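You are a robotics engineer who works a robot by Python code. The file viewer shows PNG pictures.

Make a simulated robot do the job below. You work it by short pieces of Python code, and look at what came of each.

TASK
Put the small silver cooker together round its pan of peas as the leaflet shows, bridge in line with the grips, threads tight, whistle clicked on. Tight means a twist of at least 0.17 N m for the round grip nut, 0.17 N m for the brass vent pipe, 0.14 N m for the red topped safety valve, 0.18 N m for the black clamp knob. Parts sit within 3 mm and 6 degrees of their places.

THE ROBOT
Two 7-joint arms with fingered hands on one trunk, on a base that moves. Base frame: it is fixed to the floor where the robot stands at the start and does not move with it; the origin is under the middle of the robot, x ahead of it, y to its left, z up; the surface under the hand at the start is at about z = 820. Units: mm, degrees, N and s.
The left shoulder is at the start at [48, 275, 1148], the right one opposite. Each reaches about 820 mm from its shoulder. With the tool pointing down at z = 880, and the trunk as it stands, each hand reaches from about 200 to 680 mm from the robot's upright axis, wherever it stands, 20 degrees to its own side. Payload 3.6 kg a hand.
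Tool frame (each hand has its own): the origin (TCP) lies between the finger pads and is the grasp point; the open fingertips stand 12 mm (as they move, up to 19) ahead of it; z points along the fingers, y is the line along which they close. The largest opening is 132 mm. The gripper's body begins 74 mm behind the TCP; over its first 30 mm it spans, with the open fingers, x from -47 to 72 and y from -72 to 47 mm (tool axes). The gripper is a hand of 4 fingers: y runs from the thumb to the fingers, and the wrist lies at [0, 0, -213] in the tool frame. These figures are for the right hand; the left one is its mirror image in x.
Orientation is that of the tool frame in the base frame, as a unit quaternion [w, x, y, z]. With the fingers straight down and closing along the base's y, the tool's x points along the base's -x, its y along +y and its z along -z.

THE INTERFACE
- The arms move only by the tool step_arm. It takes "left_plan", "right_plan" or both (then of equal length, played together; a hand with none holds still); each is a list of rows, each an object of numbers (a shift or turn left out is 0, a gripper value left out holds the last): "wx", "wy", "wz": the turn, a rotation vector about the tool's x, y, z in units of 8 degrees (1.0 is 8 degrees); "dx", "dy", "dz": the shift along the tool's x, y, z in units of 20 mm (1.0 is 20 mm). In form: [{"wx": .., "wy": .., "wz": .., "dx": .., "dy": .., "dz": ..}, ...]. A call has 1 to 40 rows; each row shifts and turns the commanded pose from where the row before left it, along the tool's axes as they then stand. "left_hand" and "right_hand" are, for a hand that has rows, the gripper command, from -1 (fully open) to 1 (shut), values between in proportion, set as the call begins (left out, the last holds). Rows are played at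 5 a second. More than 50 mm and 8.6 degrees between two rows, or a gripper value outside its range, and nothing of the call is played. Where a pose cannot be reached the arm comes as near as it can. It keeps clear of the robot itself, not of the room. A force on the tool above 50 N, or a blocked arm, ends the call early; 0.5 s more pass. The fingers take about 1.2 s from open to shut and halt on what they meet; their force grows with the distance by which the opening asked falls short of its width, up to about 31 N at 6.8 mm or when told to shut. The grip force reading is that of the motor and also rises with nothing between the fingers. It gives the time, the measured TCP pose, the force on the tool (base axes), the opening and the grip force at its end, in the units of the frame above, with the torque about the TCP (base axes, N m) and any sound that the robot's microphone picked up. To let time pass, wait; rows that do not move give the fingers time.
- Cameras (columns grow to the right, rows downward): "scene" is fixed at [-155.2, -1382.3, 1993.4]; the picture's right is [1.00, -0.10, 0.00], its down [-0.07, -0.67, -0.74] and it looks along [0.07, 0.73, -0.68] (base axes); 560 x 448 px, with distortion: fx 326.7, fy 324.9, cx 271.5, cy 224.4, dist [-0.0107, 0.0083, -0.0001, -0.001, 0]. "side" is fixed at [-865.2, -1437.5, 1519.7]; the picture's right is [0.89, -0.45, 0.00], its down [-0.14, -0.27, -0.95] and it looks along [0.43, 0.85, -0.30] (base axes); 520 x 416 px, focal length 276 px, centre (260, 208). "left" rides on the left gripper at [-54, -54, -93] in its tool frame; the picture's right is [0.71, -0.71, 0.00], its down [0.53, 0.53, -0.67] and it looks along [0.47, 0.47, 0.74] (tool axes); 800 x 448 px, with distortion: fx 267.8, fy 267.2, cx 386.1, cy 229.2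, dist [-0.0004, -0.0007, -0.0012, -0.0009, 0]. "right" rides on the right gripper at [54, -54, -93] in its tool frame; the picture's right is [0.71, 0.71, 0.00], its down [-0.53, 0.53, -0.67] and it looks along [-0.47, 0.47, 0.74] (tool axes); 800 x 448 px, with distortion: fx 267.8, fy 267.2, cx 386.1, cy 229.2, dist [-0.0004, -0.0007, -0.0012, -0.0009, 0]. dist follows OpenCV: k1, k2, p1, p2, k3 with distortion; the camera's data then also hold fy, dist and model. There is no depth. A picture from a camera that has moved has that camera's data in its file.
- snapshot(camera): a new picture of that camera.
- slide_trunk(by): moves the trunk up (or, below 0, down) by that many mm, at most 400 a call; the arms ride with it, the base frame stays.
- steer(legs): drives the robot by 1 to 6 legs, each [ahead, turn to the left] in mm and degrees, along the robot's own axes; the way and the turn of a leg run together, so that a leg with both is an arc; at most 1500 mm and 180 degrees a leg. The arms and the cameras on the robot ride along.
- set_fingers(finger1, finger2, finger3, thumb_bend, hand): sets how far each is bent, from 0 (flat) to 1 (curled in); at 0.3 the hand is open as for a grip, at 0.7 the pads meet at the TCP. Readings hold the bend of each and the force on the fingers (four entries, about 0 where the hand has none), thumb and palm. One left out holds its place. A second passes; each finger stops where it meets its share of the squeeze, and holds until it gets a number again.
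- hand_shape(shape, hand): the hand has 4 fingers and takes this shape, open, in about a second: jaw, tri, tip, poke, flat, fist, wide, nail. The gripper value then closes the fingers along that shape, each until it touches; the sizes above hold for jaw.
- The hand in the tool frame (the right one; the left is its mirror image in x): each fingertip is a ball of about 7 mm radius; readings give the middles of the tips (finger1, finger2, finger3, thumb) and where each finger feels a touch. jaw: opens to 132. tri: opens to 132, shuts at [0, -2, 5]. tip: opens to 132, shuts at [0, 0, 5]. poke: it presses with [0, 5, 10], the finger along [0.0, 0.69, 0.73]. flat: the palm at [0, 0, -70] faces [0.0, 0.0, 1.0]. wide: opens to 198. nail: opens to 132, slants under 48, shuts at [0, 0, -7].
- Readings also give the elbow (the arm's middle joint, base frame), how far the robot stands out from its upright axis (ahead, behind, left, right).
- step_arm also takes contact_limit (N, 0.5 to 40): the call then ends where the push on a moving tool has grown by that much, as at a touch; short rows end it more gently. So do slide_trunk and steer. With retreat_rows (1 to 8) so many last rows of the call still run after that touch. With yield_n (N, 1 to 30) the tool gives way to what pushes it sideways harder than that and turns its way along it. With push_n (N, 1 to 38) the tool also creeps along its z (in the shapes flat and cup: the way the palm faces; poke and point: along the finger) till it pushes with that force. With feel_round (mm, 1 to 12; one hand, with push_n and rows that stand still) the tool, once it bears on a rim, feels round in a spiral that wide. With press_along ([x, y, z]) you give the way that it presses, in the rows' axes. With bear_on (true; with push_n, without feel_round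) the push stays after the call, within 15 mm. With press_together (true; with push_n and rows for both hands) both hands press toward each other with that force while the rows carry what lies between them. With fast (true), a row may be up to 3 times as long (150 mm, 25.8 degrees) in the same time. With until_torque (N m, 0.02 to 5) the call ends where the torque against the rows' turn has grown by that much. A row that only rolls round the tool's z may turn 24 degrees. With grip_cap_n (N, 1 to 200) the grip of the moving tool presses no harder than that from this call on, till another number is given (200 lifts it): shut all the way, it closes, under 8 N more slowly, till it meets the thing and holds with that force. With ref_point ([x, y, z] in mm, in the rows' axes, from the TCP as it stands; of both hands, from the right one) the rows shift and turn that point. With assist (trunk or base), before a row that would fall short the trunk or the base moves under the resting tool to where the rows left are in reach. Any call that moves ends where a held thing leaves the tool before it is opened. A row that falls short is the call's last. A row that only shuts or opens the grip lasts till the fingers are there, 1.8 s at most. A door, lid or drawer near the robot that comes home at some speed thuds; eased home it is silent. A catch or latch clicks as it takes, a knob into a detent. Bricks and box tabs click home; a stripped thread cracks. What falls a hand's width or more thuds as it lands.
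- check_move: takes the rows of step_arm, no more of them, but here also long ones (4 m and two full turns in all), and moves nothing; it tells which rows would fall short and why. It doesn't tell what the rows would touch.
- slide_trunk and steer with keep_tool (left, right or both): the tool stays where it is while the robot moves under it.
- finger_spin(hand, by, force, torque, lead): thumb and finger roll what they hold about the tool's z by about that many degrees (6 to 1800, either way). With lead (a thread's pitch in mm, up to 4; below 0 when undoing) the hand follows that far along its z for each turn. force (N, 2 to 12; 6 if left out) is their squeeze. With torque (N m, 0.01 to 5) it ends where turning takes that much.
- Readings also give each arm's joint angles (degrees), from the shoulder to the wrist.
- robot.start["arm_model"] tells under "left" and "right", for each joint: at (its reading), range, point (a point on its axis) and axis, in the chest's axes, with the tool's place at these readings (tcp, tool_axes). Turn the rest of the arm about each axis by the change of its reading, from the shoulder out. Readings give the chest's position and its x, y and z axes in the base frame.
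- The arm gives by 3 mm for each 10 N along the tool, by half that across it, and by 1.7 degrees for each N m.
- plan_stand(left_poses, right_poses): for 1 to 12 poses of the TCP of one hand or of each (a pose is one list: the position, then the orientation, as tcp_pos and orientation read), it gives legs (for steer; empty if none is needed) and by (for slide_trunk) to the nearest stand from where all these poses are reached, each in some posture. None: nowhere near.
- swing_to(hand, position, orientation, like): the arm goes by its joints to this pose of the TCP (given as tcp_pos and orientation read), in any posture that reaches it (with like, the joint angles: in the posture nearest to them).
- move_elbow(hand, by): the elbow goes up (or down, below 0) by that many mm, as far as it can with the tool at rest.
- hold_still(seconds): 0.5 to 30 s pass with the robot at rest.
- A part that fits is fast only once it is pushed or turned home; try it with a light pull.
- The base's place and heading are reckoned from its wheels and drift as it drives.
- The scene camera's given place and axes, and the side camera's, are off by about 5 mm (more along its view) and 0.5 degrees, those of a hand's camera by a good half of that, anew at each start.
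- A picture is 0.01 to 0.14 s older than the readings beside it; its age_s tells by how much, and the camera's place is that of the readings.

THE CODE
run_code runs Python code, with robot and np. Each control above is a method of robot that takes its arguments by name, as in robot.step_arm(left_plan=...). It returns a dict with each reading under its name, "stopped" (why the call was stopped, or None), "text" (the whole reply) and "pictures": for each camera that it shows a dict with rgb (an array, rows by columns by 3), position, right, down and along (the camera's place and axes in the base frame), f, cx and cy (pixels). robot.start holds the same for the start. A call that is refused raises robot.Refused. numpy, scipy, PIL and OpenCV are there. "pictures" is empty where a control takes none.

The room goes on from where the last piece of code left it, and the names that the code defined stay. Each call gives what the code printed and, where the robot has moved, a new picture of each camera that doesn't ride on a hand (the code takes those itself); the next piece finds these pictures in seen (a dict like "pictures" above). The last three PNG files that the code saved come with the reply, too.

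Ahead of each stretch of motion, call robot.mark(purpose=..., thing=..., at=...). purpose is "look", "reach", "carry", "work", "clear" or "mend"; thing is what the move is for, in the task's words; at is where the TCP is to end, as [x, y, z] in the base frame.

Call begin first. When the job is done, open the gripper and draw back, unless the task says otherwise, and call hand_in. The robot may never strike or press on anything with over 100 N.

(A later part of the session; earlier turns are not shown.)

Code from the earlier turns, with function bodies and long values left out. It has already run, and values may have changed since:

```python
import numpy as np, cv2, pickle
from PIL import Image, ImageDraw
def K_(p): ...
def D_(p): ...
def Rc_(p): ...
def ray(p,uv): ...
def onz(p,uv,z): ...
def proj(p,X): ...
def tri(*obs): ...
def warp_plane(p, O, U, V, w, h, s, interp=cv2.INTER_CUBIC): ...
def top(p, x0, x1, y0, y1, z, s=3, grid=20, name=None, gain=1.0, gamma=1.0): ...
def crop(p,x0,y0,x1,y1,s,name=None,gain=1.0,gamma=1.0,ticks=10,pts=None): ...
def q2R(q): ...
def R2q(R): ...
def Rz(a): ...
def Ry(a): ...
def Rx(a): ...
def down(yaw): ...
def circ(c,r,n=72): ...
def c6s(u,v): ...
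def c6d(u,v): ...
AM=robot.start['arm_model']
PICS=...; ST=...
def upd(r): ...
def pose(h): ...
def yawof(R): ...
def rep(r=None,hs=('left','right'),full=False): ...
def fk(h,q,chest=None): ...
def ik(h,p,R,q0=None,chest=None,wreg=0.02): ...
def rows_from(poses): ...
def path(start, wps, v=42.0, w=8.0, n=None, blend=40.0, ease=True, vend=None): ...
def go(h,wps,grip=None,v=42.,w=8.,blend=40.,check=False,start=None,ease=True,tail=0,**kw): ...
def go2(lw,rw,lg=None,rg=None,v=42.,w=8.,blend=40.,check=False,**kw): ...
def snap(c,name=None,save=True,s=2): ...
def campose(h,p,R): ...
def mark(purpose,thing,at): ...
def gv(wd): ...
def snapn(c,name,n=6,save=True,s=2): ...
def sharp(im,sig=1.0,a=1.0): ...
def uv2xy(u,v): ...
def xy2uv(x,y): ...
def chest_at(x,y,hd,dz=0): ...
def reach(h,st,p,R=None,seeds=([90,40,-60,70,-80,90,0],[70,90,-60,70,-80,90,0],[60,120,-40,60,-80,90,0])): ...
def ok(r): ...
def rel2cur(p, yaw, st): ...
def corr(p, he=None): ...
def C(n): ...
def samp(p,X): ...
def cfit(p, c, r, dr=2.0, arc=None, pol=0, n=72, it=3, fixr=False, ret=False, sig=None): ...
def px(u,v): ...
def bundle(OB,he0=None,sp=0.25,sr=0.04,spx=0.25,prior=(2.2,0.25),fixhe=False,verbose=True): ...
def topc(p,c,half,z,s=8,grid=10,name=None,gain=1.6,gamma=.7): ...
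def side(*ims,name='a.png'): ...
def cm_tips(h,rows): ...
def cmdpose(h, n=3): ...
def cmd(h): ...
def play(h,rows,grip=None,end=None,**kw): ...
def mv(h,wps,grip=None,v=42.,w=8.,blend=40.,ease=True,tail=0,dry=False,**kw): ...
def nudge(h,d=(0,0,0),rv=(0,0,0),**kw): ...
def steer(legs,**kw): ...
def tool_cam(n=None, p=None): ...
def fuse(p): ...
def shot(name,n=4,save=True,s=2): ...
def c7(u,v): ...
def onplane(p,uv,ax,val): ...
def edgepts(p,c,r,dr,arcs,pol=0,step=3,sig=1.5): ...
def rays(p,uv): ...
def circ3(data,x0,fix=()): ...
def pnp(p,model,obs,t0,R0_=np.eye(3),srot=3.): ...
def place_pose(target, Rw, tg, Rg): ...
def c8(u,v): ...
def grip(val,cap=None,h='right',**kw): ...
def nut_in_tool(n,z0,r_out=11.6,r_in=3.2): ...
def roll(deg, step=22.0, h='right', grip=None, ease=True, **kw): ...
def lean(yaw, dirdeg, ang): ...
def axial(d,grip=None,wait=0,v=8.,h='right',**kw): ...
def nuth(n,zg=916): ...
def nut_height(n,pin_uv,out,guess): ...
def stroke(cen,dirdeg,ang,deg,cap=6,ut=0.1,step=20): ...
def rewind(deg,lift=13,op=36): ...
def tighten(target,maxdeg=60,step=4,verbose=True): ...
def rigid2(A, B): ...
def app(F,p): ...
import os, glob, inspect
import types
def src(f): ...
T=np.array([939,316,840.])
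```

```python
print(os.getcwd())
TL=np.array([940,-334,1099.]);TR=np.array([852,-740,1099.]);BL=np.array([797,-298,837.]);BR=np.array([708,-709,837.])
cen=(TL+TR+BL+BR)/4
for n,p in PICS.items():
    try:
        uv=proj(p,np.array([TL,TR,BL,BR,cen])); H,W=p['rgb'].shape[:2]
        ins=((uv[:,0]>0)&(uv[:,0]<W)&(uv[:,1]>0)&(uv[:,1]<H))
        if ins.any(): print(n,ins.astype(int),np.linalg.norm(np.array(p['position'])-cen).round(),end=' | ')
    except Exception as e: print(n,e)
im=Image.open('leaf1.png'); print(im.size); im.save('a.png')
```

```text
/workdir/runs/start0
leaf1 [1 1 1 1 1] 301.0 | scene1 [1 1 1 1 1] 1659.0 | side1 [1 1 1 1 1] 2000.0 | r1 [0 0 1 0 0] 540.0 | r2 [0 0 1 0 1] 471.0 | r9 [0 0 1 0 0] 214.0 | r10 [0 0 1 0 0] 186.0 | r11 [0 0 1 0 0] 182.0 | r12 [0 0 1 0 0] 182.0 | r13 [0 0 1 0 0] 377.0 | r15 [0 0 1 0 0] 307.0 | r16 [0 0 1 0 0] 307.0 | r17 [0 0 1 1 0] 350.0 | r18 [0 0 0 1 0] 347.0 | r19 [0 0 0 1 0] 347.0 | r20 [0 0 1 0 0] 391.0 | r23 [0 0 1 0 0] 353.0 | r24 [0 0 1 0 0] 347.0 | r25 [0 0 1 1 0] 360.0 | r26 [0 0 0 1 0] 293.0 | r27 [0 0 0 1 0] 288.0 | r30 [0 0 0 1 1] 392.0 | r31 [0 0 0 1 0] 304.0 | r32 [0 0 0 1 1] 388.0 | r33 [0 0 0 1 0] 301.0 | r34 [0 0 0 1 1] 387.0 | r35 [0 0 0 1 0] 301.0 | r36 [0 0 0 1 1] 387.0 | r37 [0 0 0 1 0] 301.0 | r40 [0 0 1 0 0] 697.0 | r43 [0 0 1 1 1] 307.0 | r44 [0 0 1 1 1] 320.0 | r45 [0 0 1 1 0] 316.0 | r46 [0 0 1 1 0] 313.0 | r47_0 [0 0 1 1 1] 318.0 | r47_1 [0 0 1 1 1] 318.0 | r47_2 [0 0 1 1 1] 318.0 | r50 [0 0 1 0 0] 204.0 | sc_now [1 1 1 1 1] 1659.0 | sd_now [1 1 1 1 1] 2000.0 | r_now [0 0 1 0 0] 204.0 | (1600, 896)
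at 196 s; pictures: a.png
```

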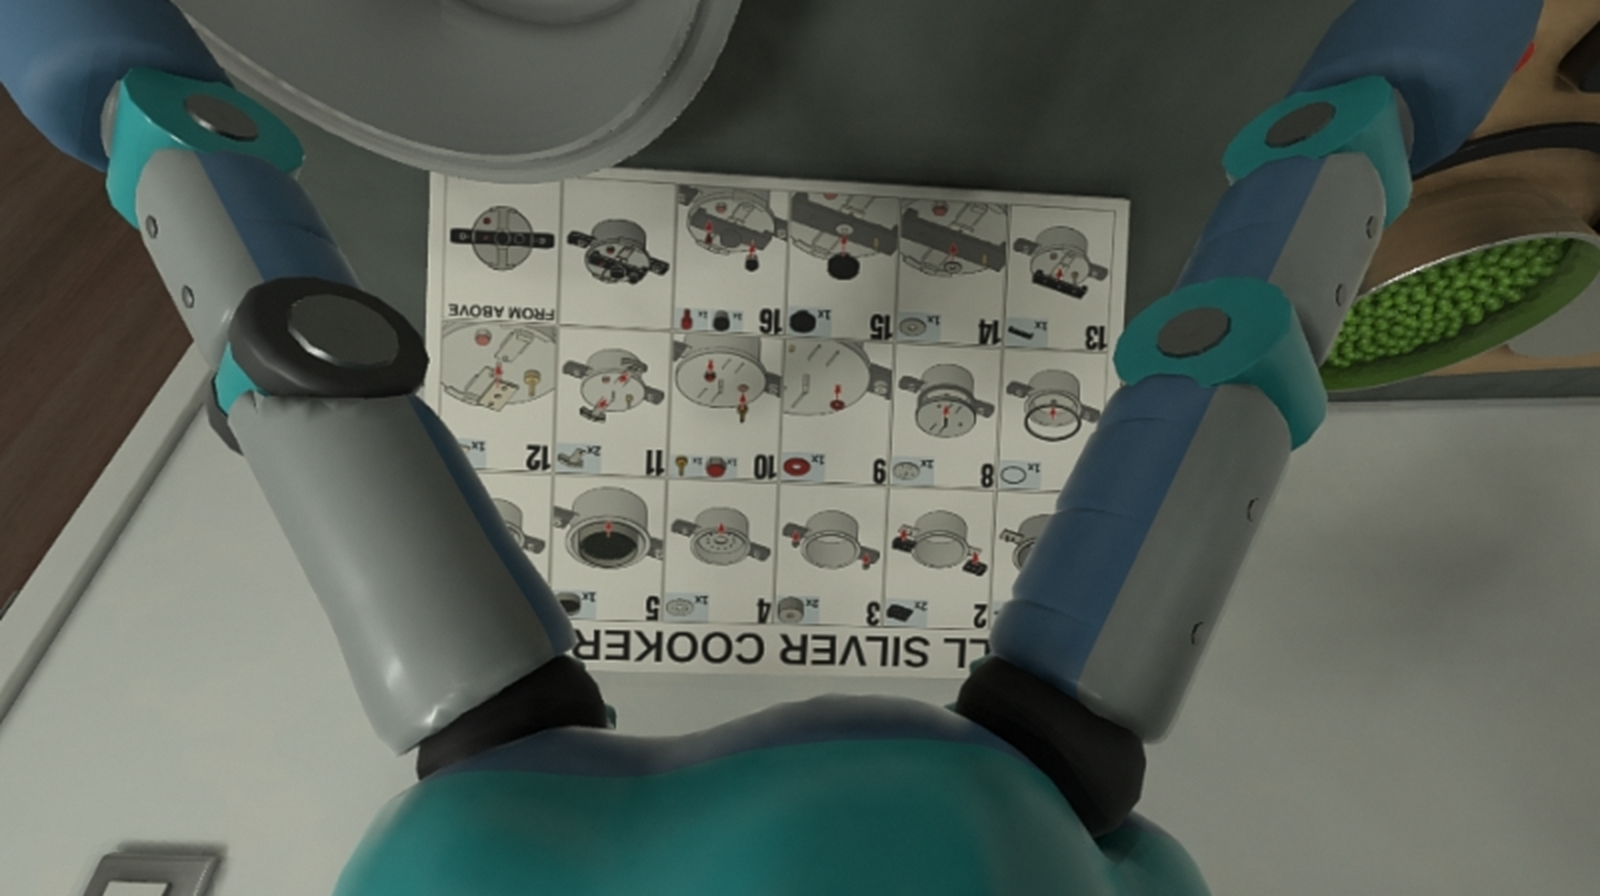

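```python
h41=[(807,377),(972,407),(1022,511),(956,644),(815,764),(645,845),(484,878),(356,862),(285,797),(293,689),(397,557),(587,436)]
h40=[(805,299),(880,314),(907,362),(882,426),(820,486),(739,528),(659,545),(596,535),(562,499),(568,444),(619,379),(706,324)]
P41,P40=C('r41'),C('r40')
Xs=[]
for a,b in zip(h41,h40):
    X,e=tri((P41,(500+a[0]/5,80+a[1]/5)),(P40,(400+b[0]/3.5,80+b[1]/3.5))); Xs.append(X); print(X,e)
Xs=np.array(Xs); c=Xs.mean(0); print(c,np.linalg.norm(Xs[:,:2]-c[:2],axis=1))
for z in (c[2],840,843):
  for P in (P41,P40):
    cc=np.mean([onz(P,(500+a[0]/5,80+a[1]/5) if P is P41 else (400+b[0]/3.5,80+b[1]/3.5),z) for a,b in zip(h41,h40)],0)
    print(z,cc,cfit(P,cc,80,6,arc=(-150,100)),cfit(P,cc,20.5,3))
topc(P41,c,100,c[2],s=5,grid=20,name='a.png',gain=1.3)
crop(PICS['r42'],600,80,800,400,4,'b.png',gain=1.3,gamma=.8,ticks=20)
```

```text
[910.89 324.8  832.2 ] [0.27, 0.27]
[921.76 342.44 835.7 ] [0.28, 0.28]
[941.3  350.91 838.01] [0.37, 0.37]
[963.27 347.33 839.81] [0.35, 0.35]
[982.37 333.22 840.47] [0.41, 0.41]
[990.61 310.44 841.86] [0.38, 0.38]
[986.71 285.97 843.17] [0.25, 0.25]
[969.97 265.4  845.67] [0.24, 0.24]
[944.75 253.96 849.04] [0.11, 0.11]
[920.75 255.18 850.27] [0.1, 0.1]
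[883.45 258.44 869.69] [0.12, 0.12]
[912.74 302.55 827.61] [0.33, 0.33]
[944.05 302.55 842.79] [39.93 45.69 48.44 48.73 49.08 47.23 45.77 45.31 48.6  52.79 74.95 31.31]
842.7917624197231 [944.35 301.21 842.79] {'c': array([944.09, 300.89, 842.79]), 'r': 79.45071192222079, 'med': 0.16137303253905344, 'n': 54, 'uv': array([623.59, 213.3 ])} {'c': array([944.51, 301.25, 842.79]), 'r': 21.739002875824212, 'med': 0.1128772540620595, 'n': 72, 'uv': array([624.08, 213.55])}
842.7917624197231 [944.03 301.88 842.79] {'c': array([943.96, 301.96, 842.79]), 'r': 79.38221470641005, 'med': 0.25245152616981414, 'n': 52, 'uv': array([607.  , 204.25])} {'c': array([944.32, 301.91, 842.79]), 'r': 21.751971063514073, 'med': 0.1581701194574805, 'n': 72, 'uv': array([606.91, 204.51])}
840 [947.71 303.13 840.  ] {'c': array([947.45, 302.8 , 840.  ]), 'r': 80.9156815721864, 'med': 0.16282584949041734, 'n': 54, 'uv': array([623.58, 213.31])} {'c': array([947.88, 303.17, 840.  ]), 'r': 22.139408021383435, 'med': 0.11633595285383791, 'n': 72, 'uv': array([624.09, 213.55])}
840 [947.08 303.65 840.  ] {'c': array([947.02, 303.73, 840.  ]), 'r': 80.35073006863347, 'med': 0.25604453445716047, 'n': 52, 'uv': array([607.  , 204.25])} {'c': array([947.41, 303.66, 840.  ]), 'r': 22.032935202782014, 'med': 0.1465037315341391, 'n': 72, 'uv': array([606.89, 204.54])}
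843 [944.1  301.06 843.  ] {'c': array([943.84, 300.75, 843.  ]), 'r': 79.34179715910223, 'med': 0.16165157697903254, 'n': 54, 'uv': array([623.59, 213.3 ])} {'c': array([944.26, 301.11, 843.  ]), 'r': 21.709101145026665, 'med': 0.11282327549640137, 'n': 72, 'uv': array([624.08, 213.55])}
843 [943.8  301.75 843.  ] {'c': array([943.83, 301.89, 843.  ]), 'r': 79.21992576612043, 'med': 0.233395813350171, 'n': 52, 'uv': array([607.06, 204.29])} {'c': array([944.09, 301.78, 843.  ]), 'r': 21.732048843779644, 'med': 0.15817269689155822, 'n': 72, 'uv': array([606.91, 204.51])}
at 196 s; pictures: a.png, b.png
```

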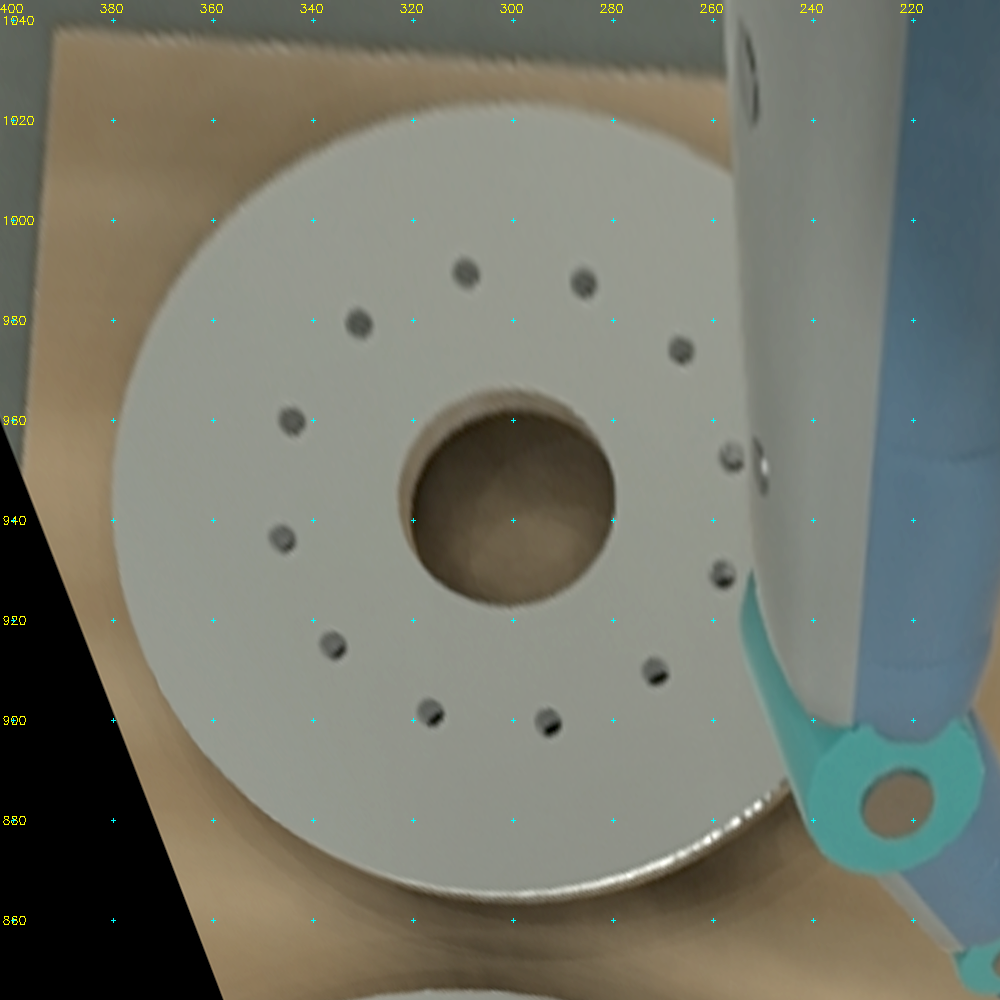

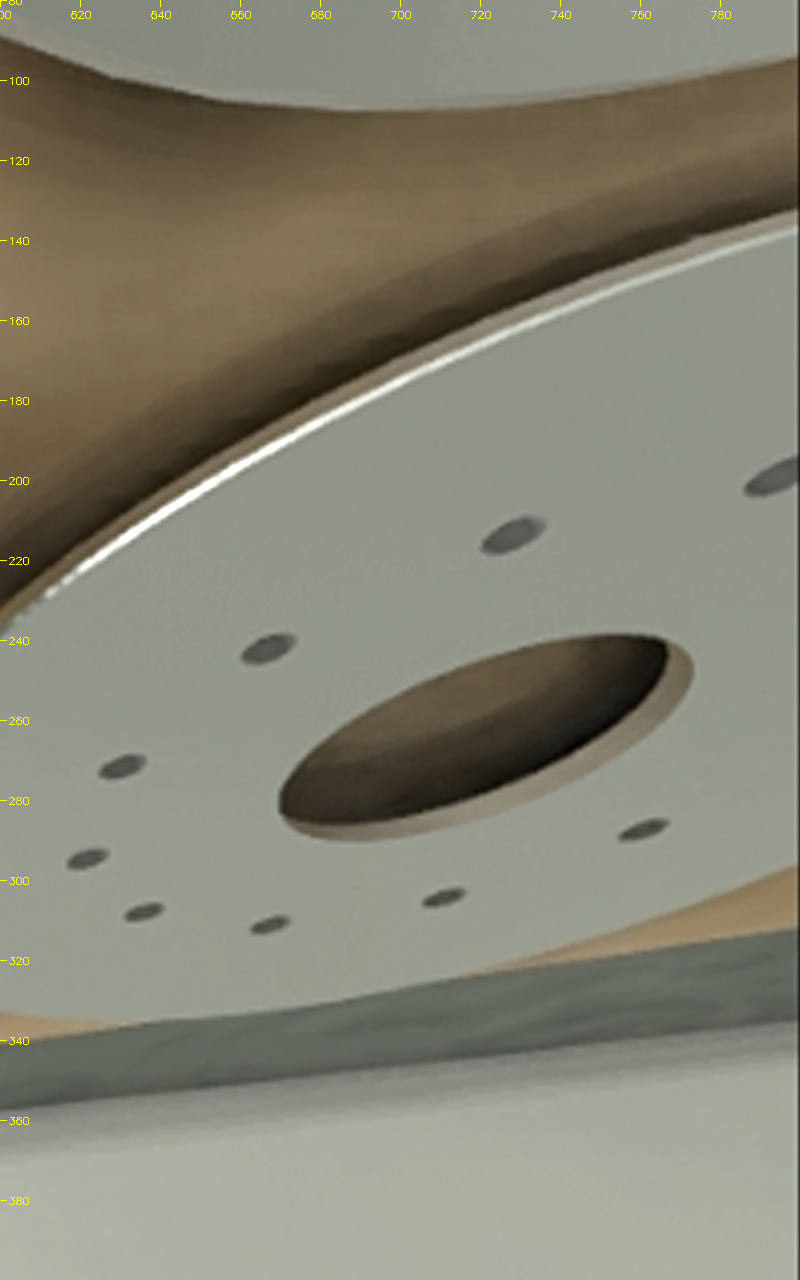

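```python
P42=C('r42')
for z in (838,841,844,847,850):
    out=[]
    for P,uv in ((P40,(607,204.5)),(P41,(624.1,213.5)),(P42,(721,264))):
        cc=onz(P,uv,z); o=cfit(P,cc,22*(P['position'][2]-z)/(P['position'][2]-841),2.0); out.append(np.r_[o['c'][:2],o['r']])
    print(z,*out)
print(P40['position'],P41['position'],P42['position'])
# pot inner radius / floor from stored pictures
for n in ('r9','r13','r15','r17','r25','r30','r43','r44','r45','r50'):
    p=PICS[n]; print(n,proj(p,[[577,-591,925],[577,-591,825]]).round().tolist(),np.round(p['position']))
```

```text
838 [949.64 304.93  22.24] [950.28 304.56  22.43] [954.47 306.41  22.87]
841 [946.35 303.03  21.96] [946.67 302.49  22.  ] [948.78 302.72  22.17]
844 [943.06 301.13  21.67] [943.06 300.43  21.57] [943.09 299.02  21.48]
847 [939.77 299.23  21.38] [939.44 298.36  21.14] [937.41 295.33  20.79]
850 [936.48 297.33  21.1 ] [935.83 296.29  20.71] [931.73 291.64  20.1 ]
[ 694.13  157.37 1071.17] [761.9  196.92 994.39] [766.49 184.22 937.23]
r9 [[940.0, -350.0], [644.0, -175.0]] [ 638. -464. 1055.]
r13 [[-10000.0, -10000.0], [-10000.0, -10000.0]] [ 795. -145.  986.]
r15 [[323.0, 236.0], [340.0, 170.0]] [ 626. -731. 1072.]
r17 [[259.0, 325.0], [294.0, 233.0]] [ 616. -796. 1025.]
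r25 [[279.0, 349.0], [309.0, 248.0]] [ 597. -796. 1009.]
r30 [[721.0, 157.0], [569.0, 91.0]] [ 487. -715. 1011.]
r43 [[155.0, 221.0], [220.0, 156.0]] [ 568. -386. 1070.]
r44 [[195.0, 261.0], [251.0, 181.0]] [ 533. -411. 1044.]
r45 [[164.0, 309.0], [236.0, 204.0]] [ 531. -411. 1008.]
r50 [[660.0, -102.0], [517.0, -36.0]] [ 645. -486. 1059.]
at 196 s; pictures: none, as the robot has not moved
```

```python
q=tool_cam('r_now')
print(ST['right_fingertips'],ST['right_width'],ST['right_bend'])
# side view of finger1's plane (y=const) and thumb's plane (x=const)
def fview(n,off=0,name=None,s=8):
    q=tool_cam(n)
    a=warp_plane(q,[-10,-off,-70],[1,0,0],[0,0,1],100,95,s); b=warp_plane(q,[off,10,-70],[0,-1,0],[0,0,1],100,95,s)
    out=[]
    for im in (a,b):
        im=(np.clip(im/255.*1.5,0,1)**.8*255).astype(np.uint8)
        for r_ in range(0,90,10):
            for z in range(-60,21,10): cv2.drawMarker(im,(int((r_+10)*s),int((z+70)*s)),(255,255,0),cv2.MARKER_CROSS,7,1)
            cv2.putText(im,str(r_),(int((r_+10)*s)-8,12),0,.45,(255,255,0),1)
        for z in range(-60,21,10): cv2.putText(im,str(z),(2,int((z+70)*s)+4),0,.45,(255,255,0),1)
        out.append(im)
    im=np.hstack(out)
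    if name: Image.fromarray(im).save(name)
    return im
fview('r_now',6.5,'a.png'); fview('leaf1',6.5,'b.png'); fview('r41',6.5,'c.png')
```

```text
[[20.1, 0.0, 6.4], [-0.2, 18.7, 5.2], [-19.6, 0.6, 5.2], [-0.1, -19.9, 4.4]] 25.5 [0.62, 0.63, 0.63, 0.62]
at 196 s; pictures: a.png, b.png, c.png
```

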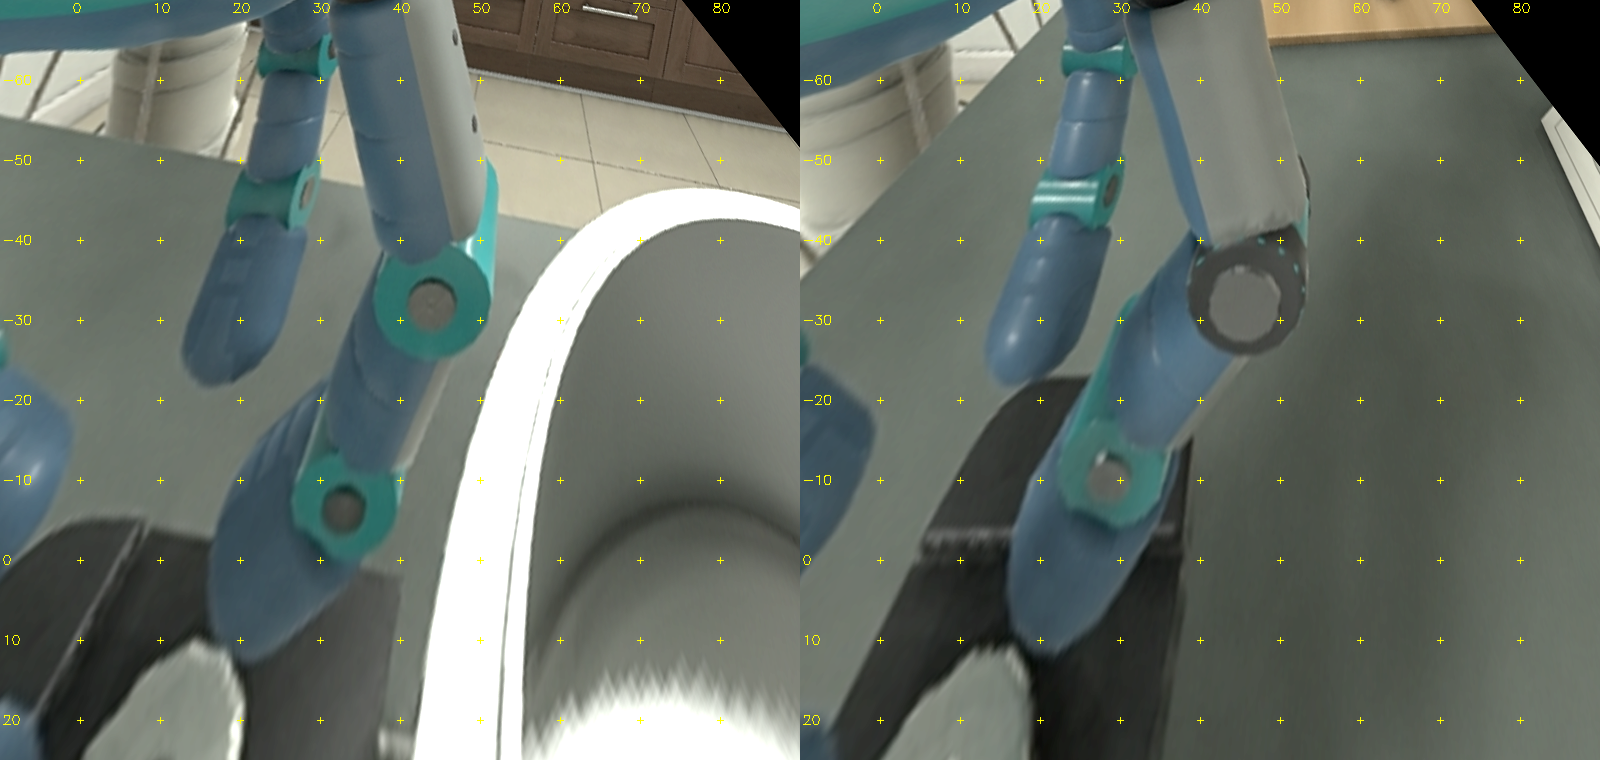

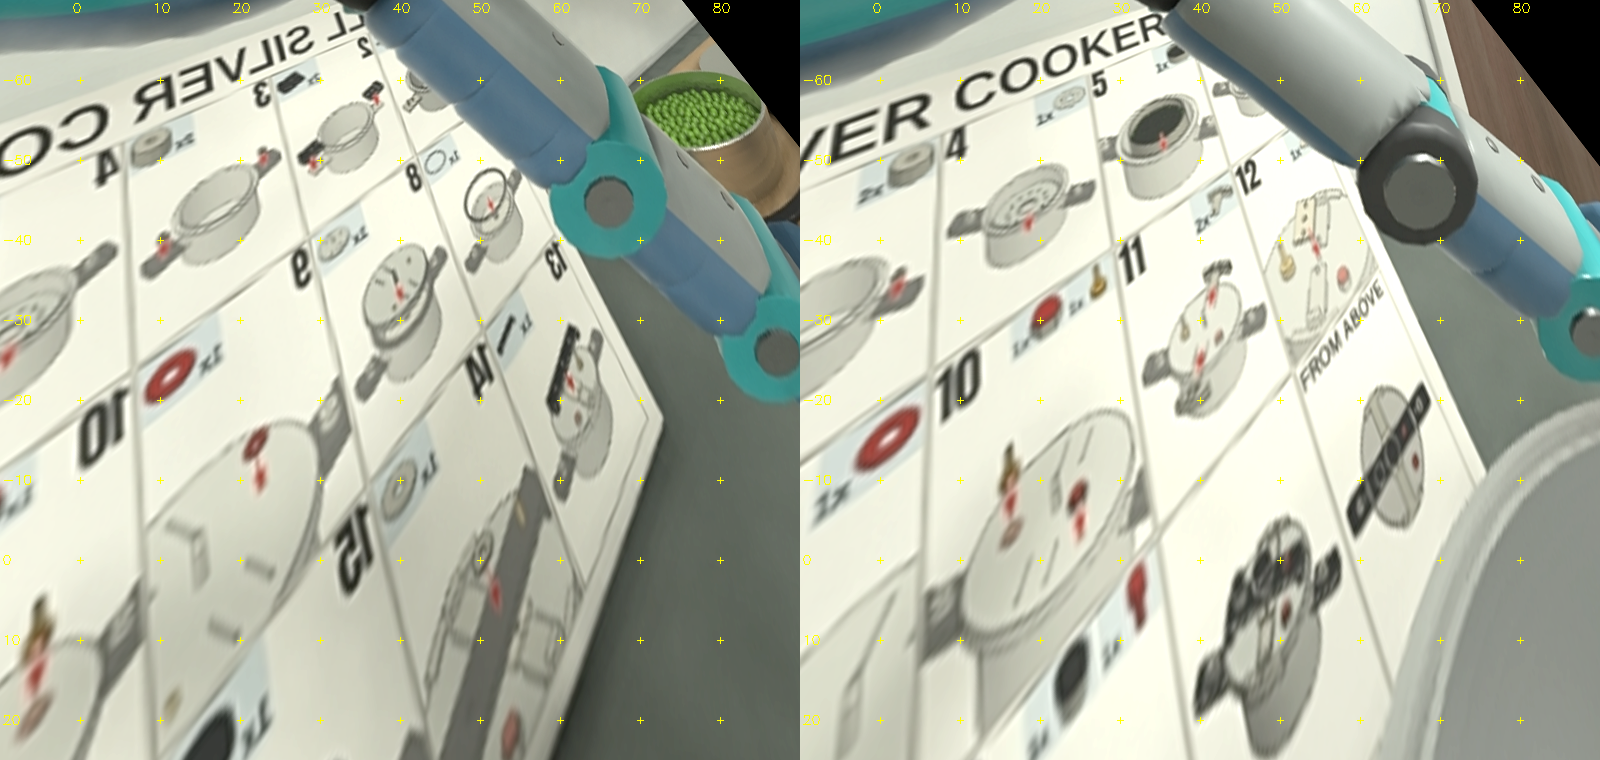

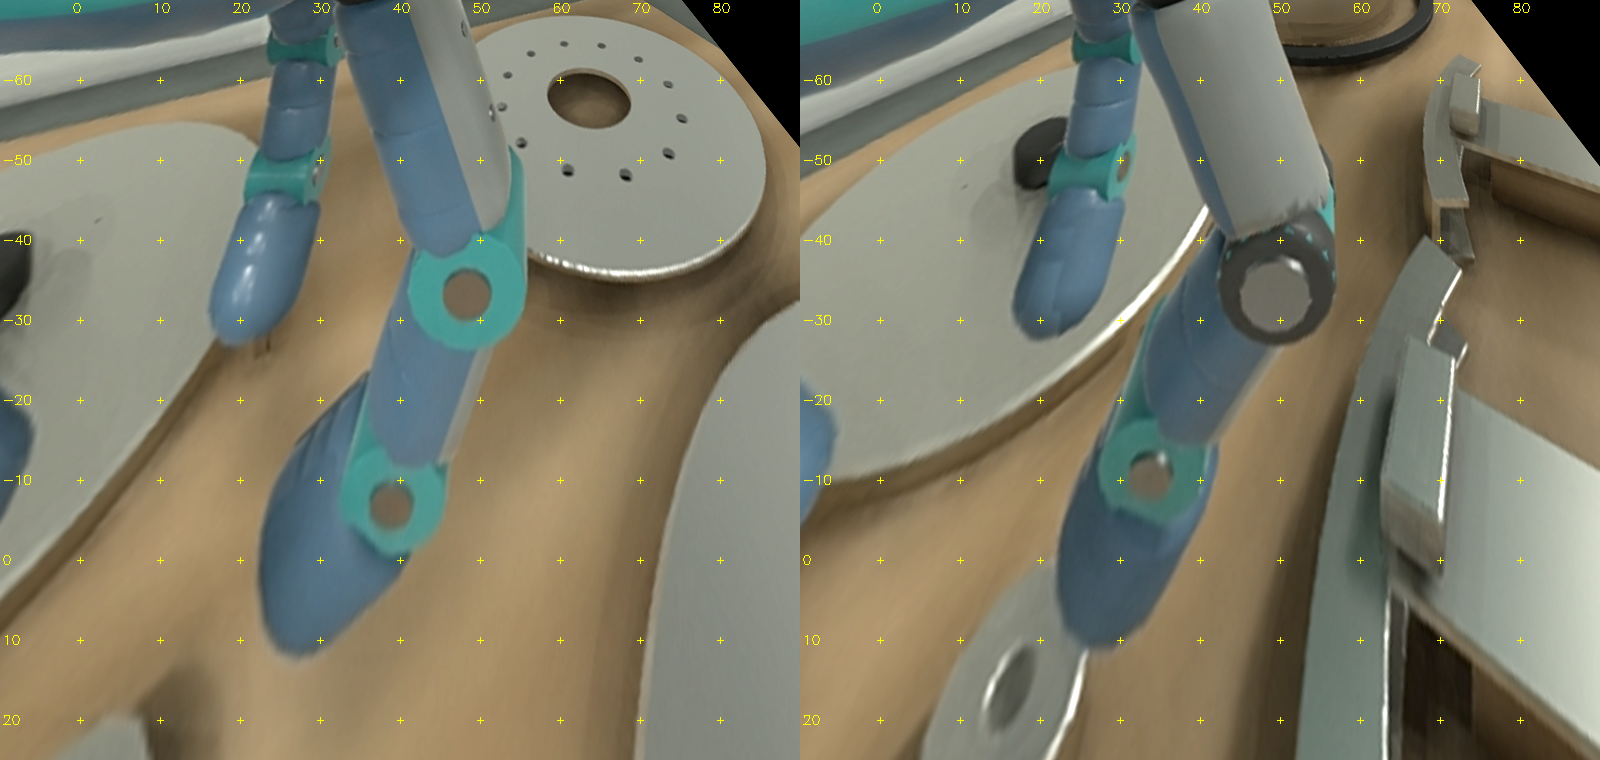

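```python
print(AM['right']['range']); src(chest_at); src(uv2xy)
parts=dict(pot=(577.6,-591.3,900),trivet=(939,316,845),pan=(890,-110,885),cover=(920,90,860),lid=(725,320,870),cl1=(730,15,860),cl2=(730,125,860),seal=(692,-50,840),washer=(648,-42,840),valve=(742,-171,845),vent=(560,-185,850),pin=(577,-93,860),knob=(571,-38,860),bridge=(602,100,855),whistle=(573,270,850),link=(573,365,840))
for hd in (30,40,50,60,70):
    ph=np.radians(hd+5.63); u=450-(232*np.cos(ph)+215*np.sin(ph))
    for v in (-100,-30,40,110):
        x,y=uv2xy(u,v)[:2]; st=(x,y,hd)
        res={k:reach('right',st,np.array(p,float)) for k,p in parts.items()}
        print(hd,v,np.round(st),'pot q',np.round(res['pot'][1]),'miss:',{k:round(r[0]) for k,r in res.items() if r[0]>1})
```

```text
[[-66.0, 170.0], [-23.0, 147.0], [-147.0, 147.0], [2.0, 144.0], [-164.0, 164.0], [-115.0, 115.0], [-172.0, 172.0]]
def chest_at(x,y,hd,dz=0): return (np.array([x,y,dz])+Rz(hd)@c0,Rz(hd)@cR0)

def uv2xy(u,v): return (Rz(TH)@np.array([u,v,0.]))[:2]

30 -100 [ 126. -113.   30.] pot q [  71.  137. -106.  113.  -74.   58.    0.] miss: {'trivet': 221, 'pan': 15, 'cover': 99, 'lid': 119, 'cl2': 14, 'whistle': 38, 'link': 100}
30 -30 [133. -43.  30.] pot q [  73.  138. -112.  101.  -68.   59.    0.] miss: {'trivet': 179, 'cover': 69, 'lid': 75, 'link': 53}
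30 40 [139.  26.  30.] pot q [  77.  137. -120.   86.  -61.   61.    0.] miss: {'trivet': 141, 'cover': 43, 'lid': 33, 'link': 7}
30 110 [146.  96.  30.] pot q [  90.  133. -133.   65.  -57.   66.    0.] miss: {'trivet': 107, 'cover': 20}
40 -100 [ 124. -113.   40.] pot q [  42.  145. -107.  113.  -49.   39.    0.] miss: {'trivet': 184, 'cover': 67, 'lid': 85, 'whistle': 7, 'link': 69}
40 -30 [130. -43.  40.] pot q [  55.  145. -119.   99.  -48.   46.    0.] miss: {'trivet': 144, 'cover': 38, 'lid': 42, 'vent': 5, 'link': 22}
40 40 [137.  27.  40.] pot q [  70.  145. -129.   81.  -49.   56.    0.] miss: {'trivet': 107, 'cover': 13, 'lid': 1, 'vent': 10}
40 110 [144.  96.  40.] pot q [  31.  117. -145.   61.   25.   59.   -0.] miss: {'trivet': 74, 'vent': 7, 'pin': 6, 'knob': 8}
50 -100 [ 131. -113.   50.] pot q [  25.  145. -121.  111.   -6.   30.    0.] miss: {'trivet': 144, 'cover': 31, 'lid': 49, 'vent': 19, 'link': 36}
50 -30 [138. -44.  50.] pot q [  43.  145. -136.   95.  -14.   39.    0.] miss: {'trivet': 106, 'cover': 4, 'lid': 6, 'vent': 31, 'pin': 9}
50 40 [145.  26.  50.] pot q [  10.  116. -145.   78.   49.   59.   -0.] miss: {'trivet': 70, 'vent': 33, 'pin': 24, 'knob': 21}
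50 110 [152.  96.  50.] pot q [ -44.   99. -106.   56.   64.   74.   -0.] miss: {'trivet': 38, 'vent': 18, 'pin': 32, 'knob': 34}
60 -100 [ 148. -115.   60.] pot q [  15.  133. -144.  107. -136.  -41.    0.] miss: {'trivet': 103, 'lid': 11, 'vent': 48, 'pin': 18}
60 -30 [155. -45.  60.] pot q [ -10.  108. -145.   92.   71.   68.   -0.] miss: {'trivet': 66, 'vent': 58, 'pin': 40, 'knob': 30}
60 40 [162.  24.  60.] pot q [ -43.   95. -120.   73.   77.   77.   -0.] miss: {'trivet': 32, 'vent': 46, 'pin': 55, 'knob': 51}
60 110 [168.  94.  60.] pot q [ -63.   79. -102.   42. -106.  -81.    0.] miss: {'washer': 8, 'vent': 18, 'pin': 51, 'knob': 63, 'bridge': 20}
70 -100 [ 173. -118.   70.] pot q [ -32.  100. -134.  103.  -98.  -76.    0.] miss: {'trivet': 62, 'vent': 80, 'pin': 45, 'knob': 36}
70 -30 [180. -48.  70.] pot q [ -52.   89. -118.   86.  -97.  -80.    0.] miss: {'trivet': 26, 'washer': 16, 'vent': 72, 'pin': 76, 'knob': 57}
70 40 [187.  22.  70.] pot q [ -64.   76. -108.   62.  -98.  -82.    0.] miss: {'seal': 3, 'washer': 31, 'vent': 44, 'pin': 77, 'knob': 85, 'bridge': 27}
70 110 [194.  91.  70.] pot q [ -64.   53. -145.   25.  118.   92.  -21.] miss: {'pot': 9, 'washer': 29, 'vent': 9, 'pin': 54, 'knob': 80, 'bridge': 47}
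at 196 s; pictures: none, as the robot has not moved
```

```python
for k in ('left_elbow','right_elbow','trunk travel left (down, up)','stands out','chest position','chest axes','left_joint angles','right_joint angles','left_tcp_pos'): print(k,ST[k])
b=ST['robot x, y, heading']
print('left elbow rel',Rz(-b[2])@(np.array(ST['left_elbow'])-[b[0],b[1],0]))
def PS(pts,yaw=60):
    r=robot.plan_stand(right_poses=[list(map(float,p))+R2q(down(yaw)) for p in pts]); print(r['text'] if 'text' in r else r)
PS([parts['pot'],parts['cover'],parts['lid'],parts['link'],(686,-606,960),(469,-577,960)])
PS([parts['pot'],parts['trivet']])
PS([parts['trivet']])
PS([parts['pot'],parts['cover']])
```

```text
left_elbow [254.2, 550.7, 1231.1]
right_elbow [354.5, -539.7, 1230.1]
trunk travel left (down, up) [-401.0, 274.0]
stands out [400.0, 260.0, 567.0, 647.0]
chest position [153.0, 2.8, 1124.1]
chest axes [[0.9656, 0.2572, -0.038], [-0.2574, 0.9663, -0.0001], [0.0367, 0.0099, 0.9993]]
left_joint angles [93.2, 73.7, -64.2, 132.5, -67.7, 92.0, -9.4]
right_joint angles [20.0, 110.8, -25.2, 112.9, -80.8, 82.8, 43.4]
left_tcp_pos [394.7, 300.1, 1037.4]
left elbow rel [ 242.01  502.97 1231.1 ]
legs: [[0.0, -90.0], [75.0, 0.0], [0.0, 150.0]]
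by: 0.0
legs: None
by: None
legs: [[0.0, 56.3], [270.4, 0.0], [0.0, 3.7]]
by: 0.0
legs: [[0.0, -90.0], [75.0, 0.0], [0.0, 150.0]]
by: 0.0
at 196 s; pictures: scene, side
```

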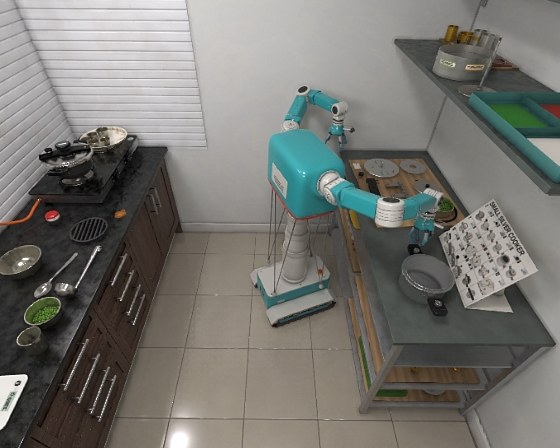

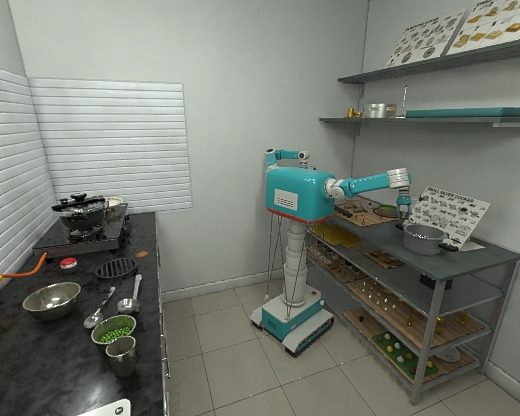

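```python
P=C('r_now'); o=cfit(P,[595.8,-452.3,912.3],11.6,2.5); print(o)
cen=np.r_[o['c'][:2],909.6]
assert np.linalg.norm(cen[:2]-[595.8,-452.3])<2.5
Rl=lean(43,82,6); tp=cen-5*Rl[:,2]
mark('mend','round grip nut',tp)
r=mv('right',[(tp-22*Rl[:,2],Rl),(tp,Rl)],grip=gv(33),v=14,w=8,blend=8); rep(r,'right')
```

```text
{'c': array([ 596.44, -452.63,  912.3 ]), 'r': 11.68269720393419, 'med': 0.12580762484535324, 'n': 72, 'uv': array([389.33, 164.17])}
   -> off target by [ 0.69  0.81 -0.07] [ 0.28 -0.23  0.02]
stopped: None t 198.4
right p [ 597.2 -451.3  914.5] yaw 43.0 z [-0.011, -0.099, -0.995] F [0.8, -0.5, 4.2] T [0.05, -0.07, 0.01] w 33.0 g 0.1 jaw ff [0.0, 0.0, 3.2, 0.0, 0.1, 0.0] q [15.2, 111.3, -29.8, 111.4, -80.0, 71.1, 78.7]
   right_touch : [None, None, [-25.6, 4.5, 9.4], None]
   right joints allow a turn about the tool's z of : [90.0, -250.0]
at 198 s; pictures: scene, side
```

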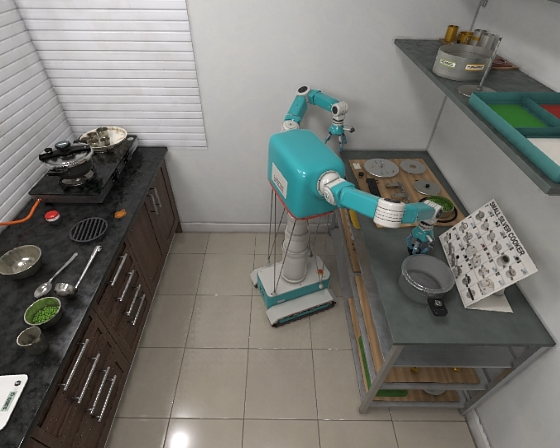

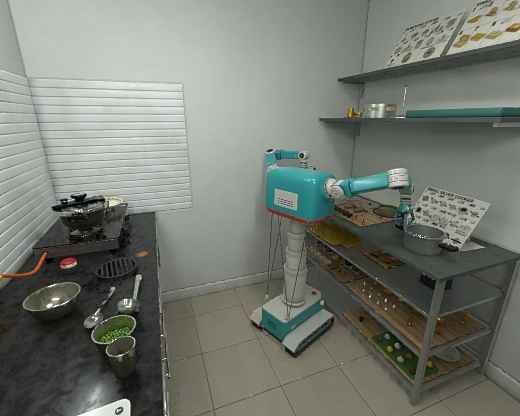

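```python
mark('work','round grip nut',tp+[0,0,1.2])
p,R=cmd('right')
r=play('right',rows_from([(p,R),(p+[-.3,-.6,1.2],R)]),None,(p+[-.3,-.6,1.2],R))
r=grip(1,10); a=shot('r51',save=False)
log=tighten(0.22,maxdeg=20,step=4)
a=shot('r52',save=False); print(ST['right_touch'])
side(topc(C('r51'),cen,25,912.3,s=12),topc(C('r52'),cen,25,912.3,s=12),name='a.png')
```

```text
stopped: None t 200.2
right p [ 595.8 -452.6  914.6] yaw 43.1 z [-0.012, -0.099, -0.995] F [1.6, -0.1, 0.3] T [-0.01, 0.0, 0.01] w 16.8 g 6.9 jaw ff [5.7, 4.2, 5.6, 0.1, 5.2, 0.1] q [15.1, 111.5, -29.8, 111.5, -79.8, 71.0, 78.5]
   left_mean force : [0.01, -0.01, 0.03]
   right_mean force : [0.1, -0.8, 1.27]
   right_touch : [[12.1, -0.6, 5.4], [0.1, 11.4, 5.0], [-10.4, 0.0, 5.7], [-0.2, -11.3, 5.0]]
   right joints allow a turn about the tool's z of : [90.0, -250.0]
   tips [[15.1, 0.2, 5.7], [0.4, 15.8, 5.9], [-15.2, -0.2, 6.5], [-0.4, -15.9, 6.7]]
4 yaw 39.3 twist 0.131 T [-0.02, 0.02, 0.13] F [0.8, -0.7, -1.6] ff [9.7, 7.6, 9.0, 0.0, 9.5, 0.1] None {}
8 yaw 35.5 twist 0.275 T [0.01, 0.06, 0.27] F [1.0, -0.8, -0.5] ff [10.6, 8.6, 9.7, 0.0, 10.3, 0.0] None {}
[[11.8, 0.8, 6.6], [-1.2, 11.7, 5.9], [-10.9, -1.5, 5.9], [0.8, -10.9, 4.2]]
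at 202 s; pictures: scene, side, a.png
```

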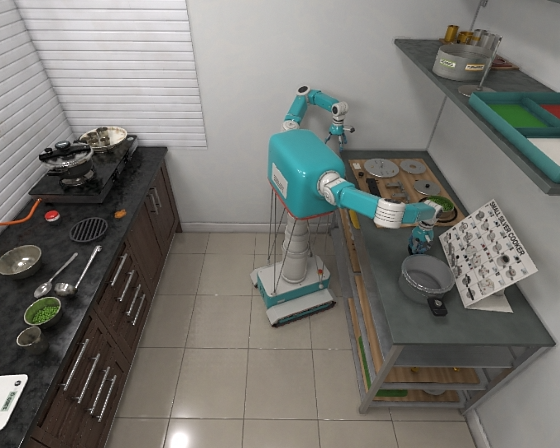

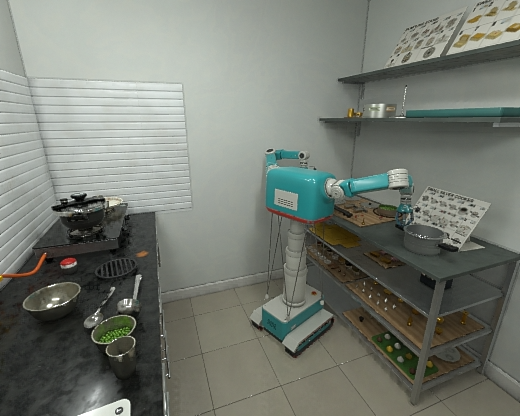

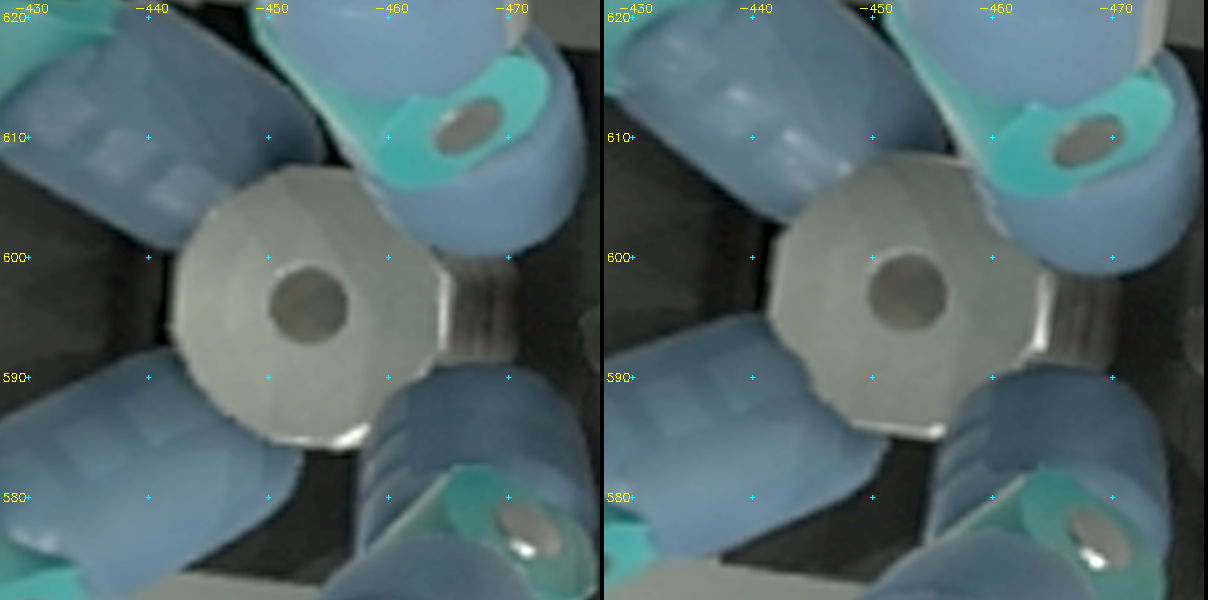

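```python
def simlegs(legs,st=None,verbose=True):
    x,y,h=st or ST['robot x, y, heading']; worst=0
    for a,t in legs:
        n=40
        for i in range(n):
            dt=t/n; cr=np.array([.35,-.68])*dt if t>0 else np.array([.5,.58])*(-dt)
            d=Rz(h+dt/2)[:2,:2]@(cr+[a/n,0]); x+=d[0];y+=d[1];h+=dt
            cs=[xy2uv(*(np.array([x,y])+Rz(h)[:2,:2]@c))[0] for c in ([232,-215],[232,215],[-254,-215],[-254,215])]; worst=max(worst,max(cs))
    if verbose: print('ends',np.round([x,y,h],1),'uv',np.round(xy2uv(x,y)),'max u',round(worst),'shoulder',np.round([x+279*np.cos(np.radians(h-80)),y+279*np.sin(np.radians(h-80))]))
    return (x,y,h),worst
legs=[[-55,35],[85,21]]; simlegs(legs)
mark('clear','round grip nut',[598,-440,1010])
p,R=cmd('right')
r=play('right',[dict(dx=0.)],gv(31),(p,R))
r=mv('right',[(p-30*R[:,2],R),(np.array([600,-435,1010.]),down(10))],v=30,w=7,blend=15); rep(r,'right')
mark('reach','trivet',[939,286,845])
r=upd(robot.hand_shape(shape='poke',hand='right'))
r=steer(legs); rep(r,'right'); print(ST['right_fingertips'],ST['right_bend'])
a=shot('r53')
```

```text
ends [183.5  33.1  70.8] uv [179.  51.] max u 450 shoulder [459. -11.]
   -> off target by [0.4 0.  0.4] [-0.   0.   0.1]
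stopped: None t 205.4
right p [ 600.4 -435.  1010.4] yaw 10.1 z [0.0, 0.0, -1.0] F [-0.7, -0.1, 0.0] T [0.02, 0.01, 0.01] w 31.8 g 0.0 jaw ff [0.1, 0.0, 0.0, 0.0, 0.0, 0.1] q [20.4, 120.9, -25.8, 107.8, -62.3, 76.4, 103.6]
   right joints allow a turn about the tool's z of : [90.0, -270.0]
base [171.3, 40.3, 70.0] None
stopped: None t 210.7
right p [ 788.3  164.  1010.3] yaw 65.1 z [0.001, -0.002, -1.0] F [-0.5, 0.1, -0.2] T [0.0, 0.03, -0.01] w 0.0 g 0.0 poke ff [0.1, 0.0, 0.1, 0.0, 0.0, 0.0] q [20.4, 121.0, -25.9, 108.0, -62.3, 76.2, 103.6]
[[18.9, -0.1, -27.8], [0.7, 19.2, -27.0], [-19.1, 0.6, -26.8], [-0.8, -0.6, 4.5]] [0.77, 0.77, 0.76, 0.91]
at 211 s; pictures: scene, side, r53.png
```

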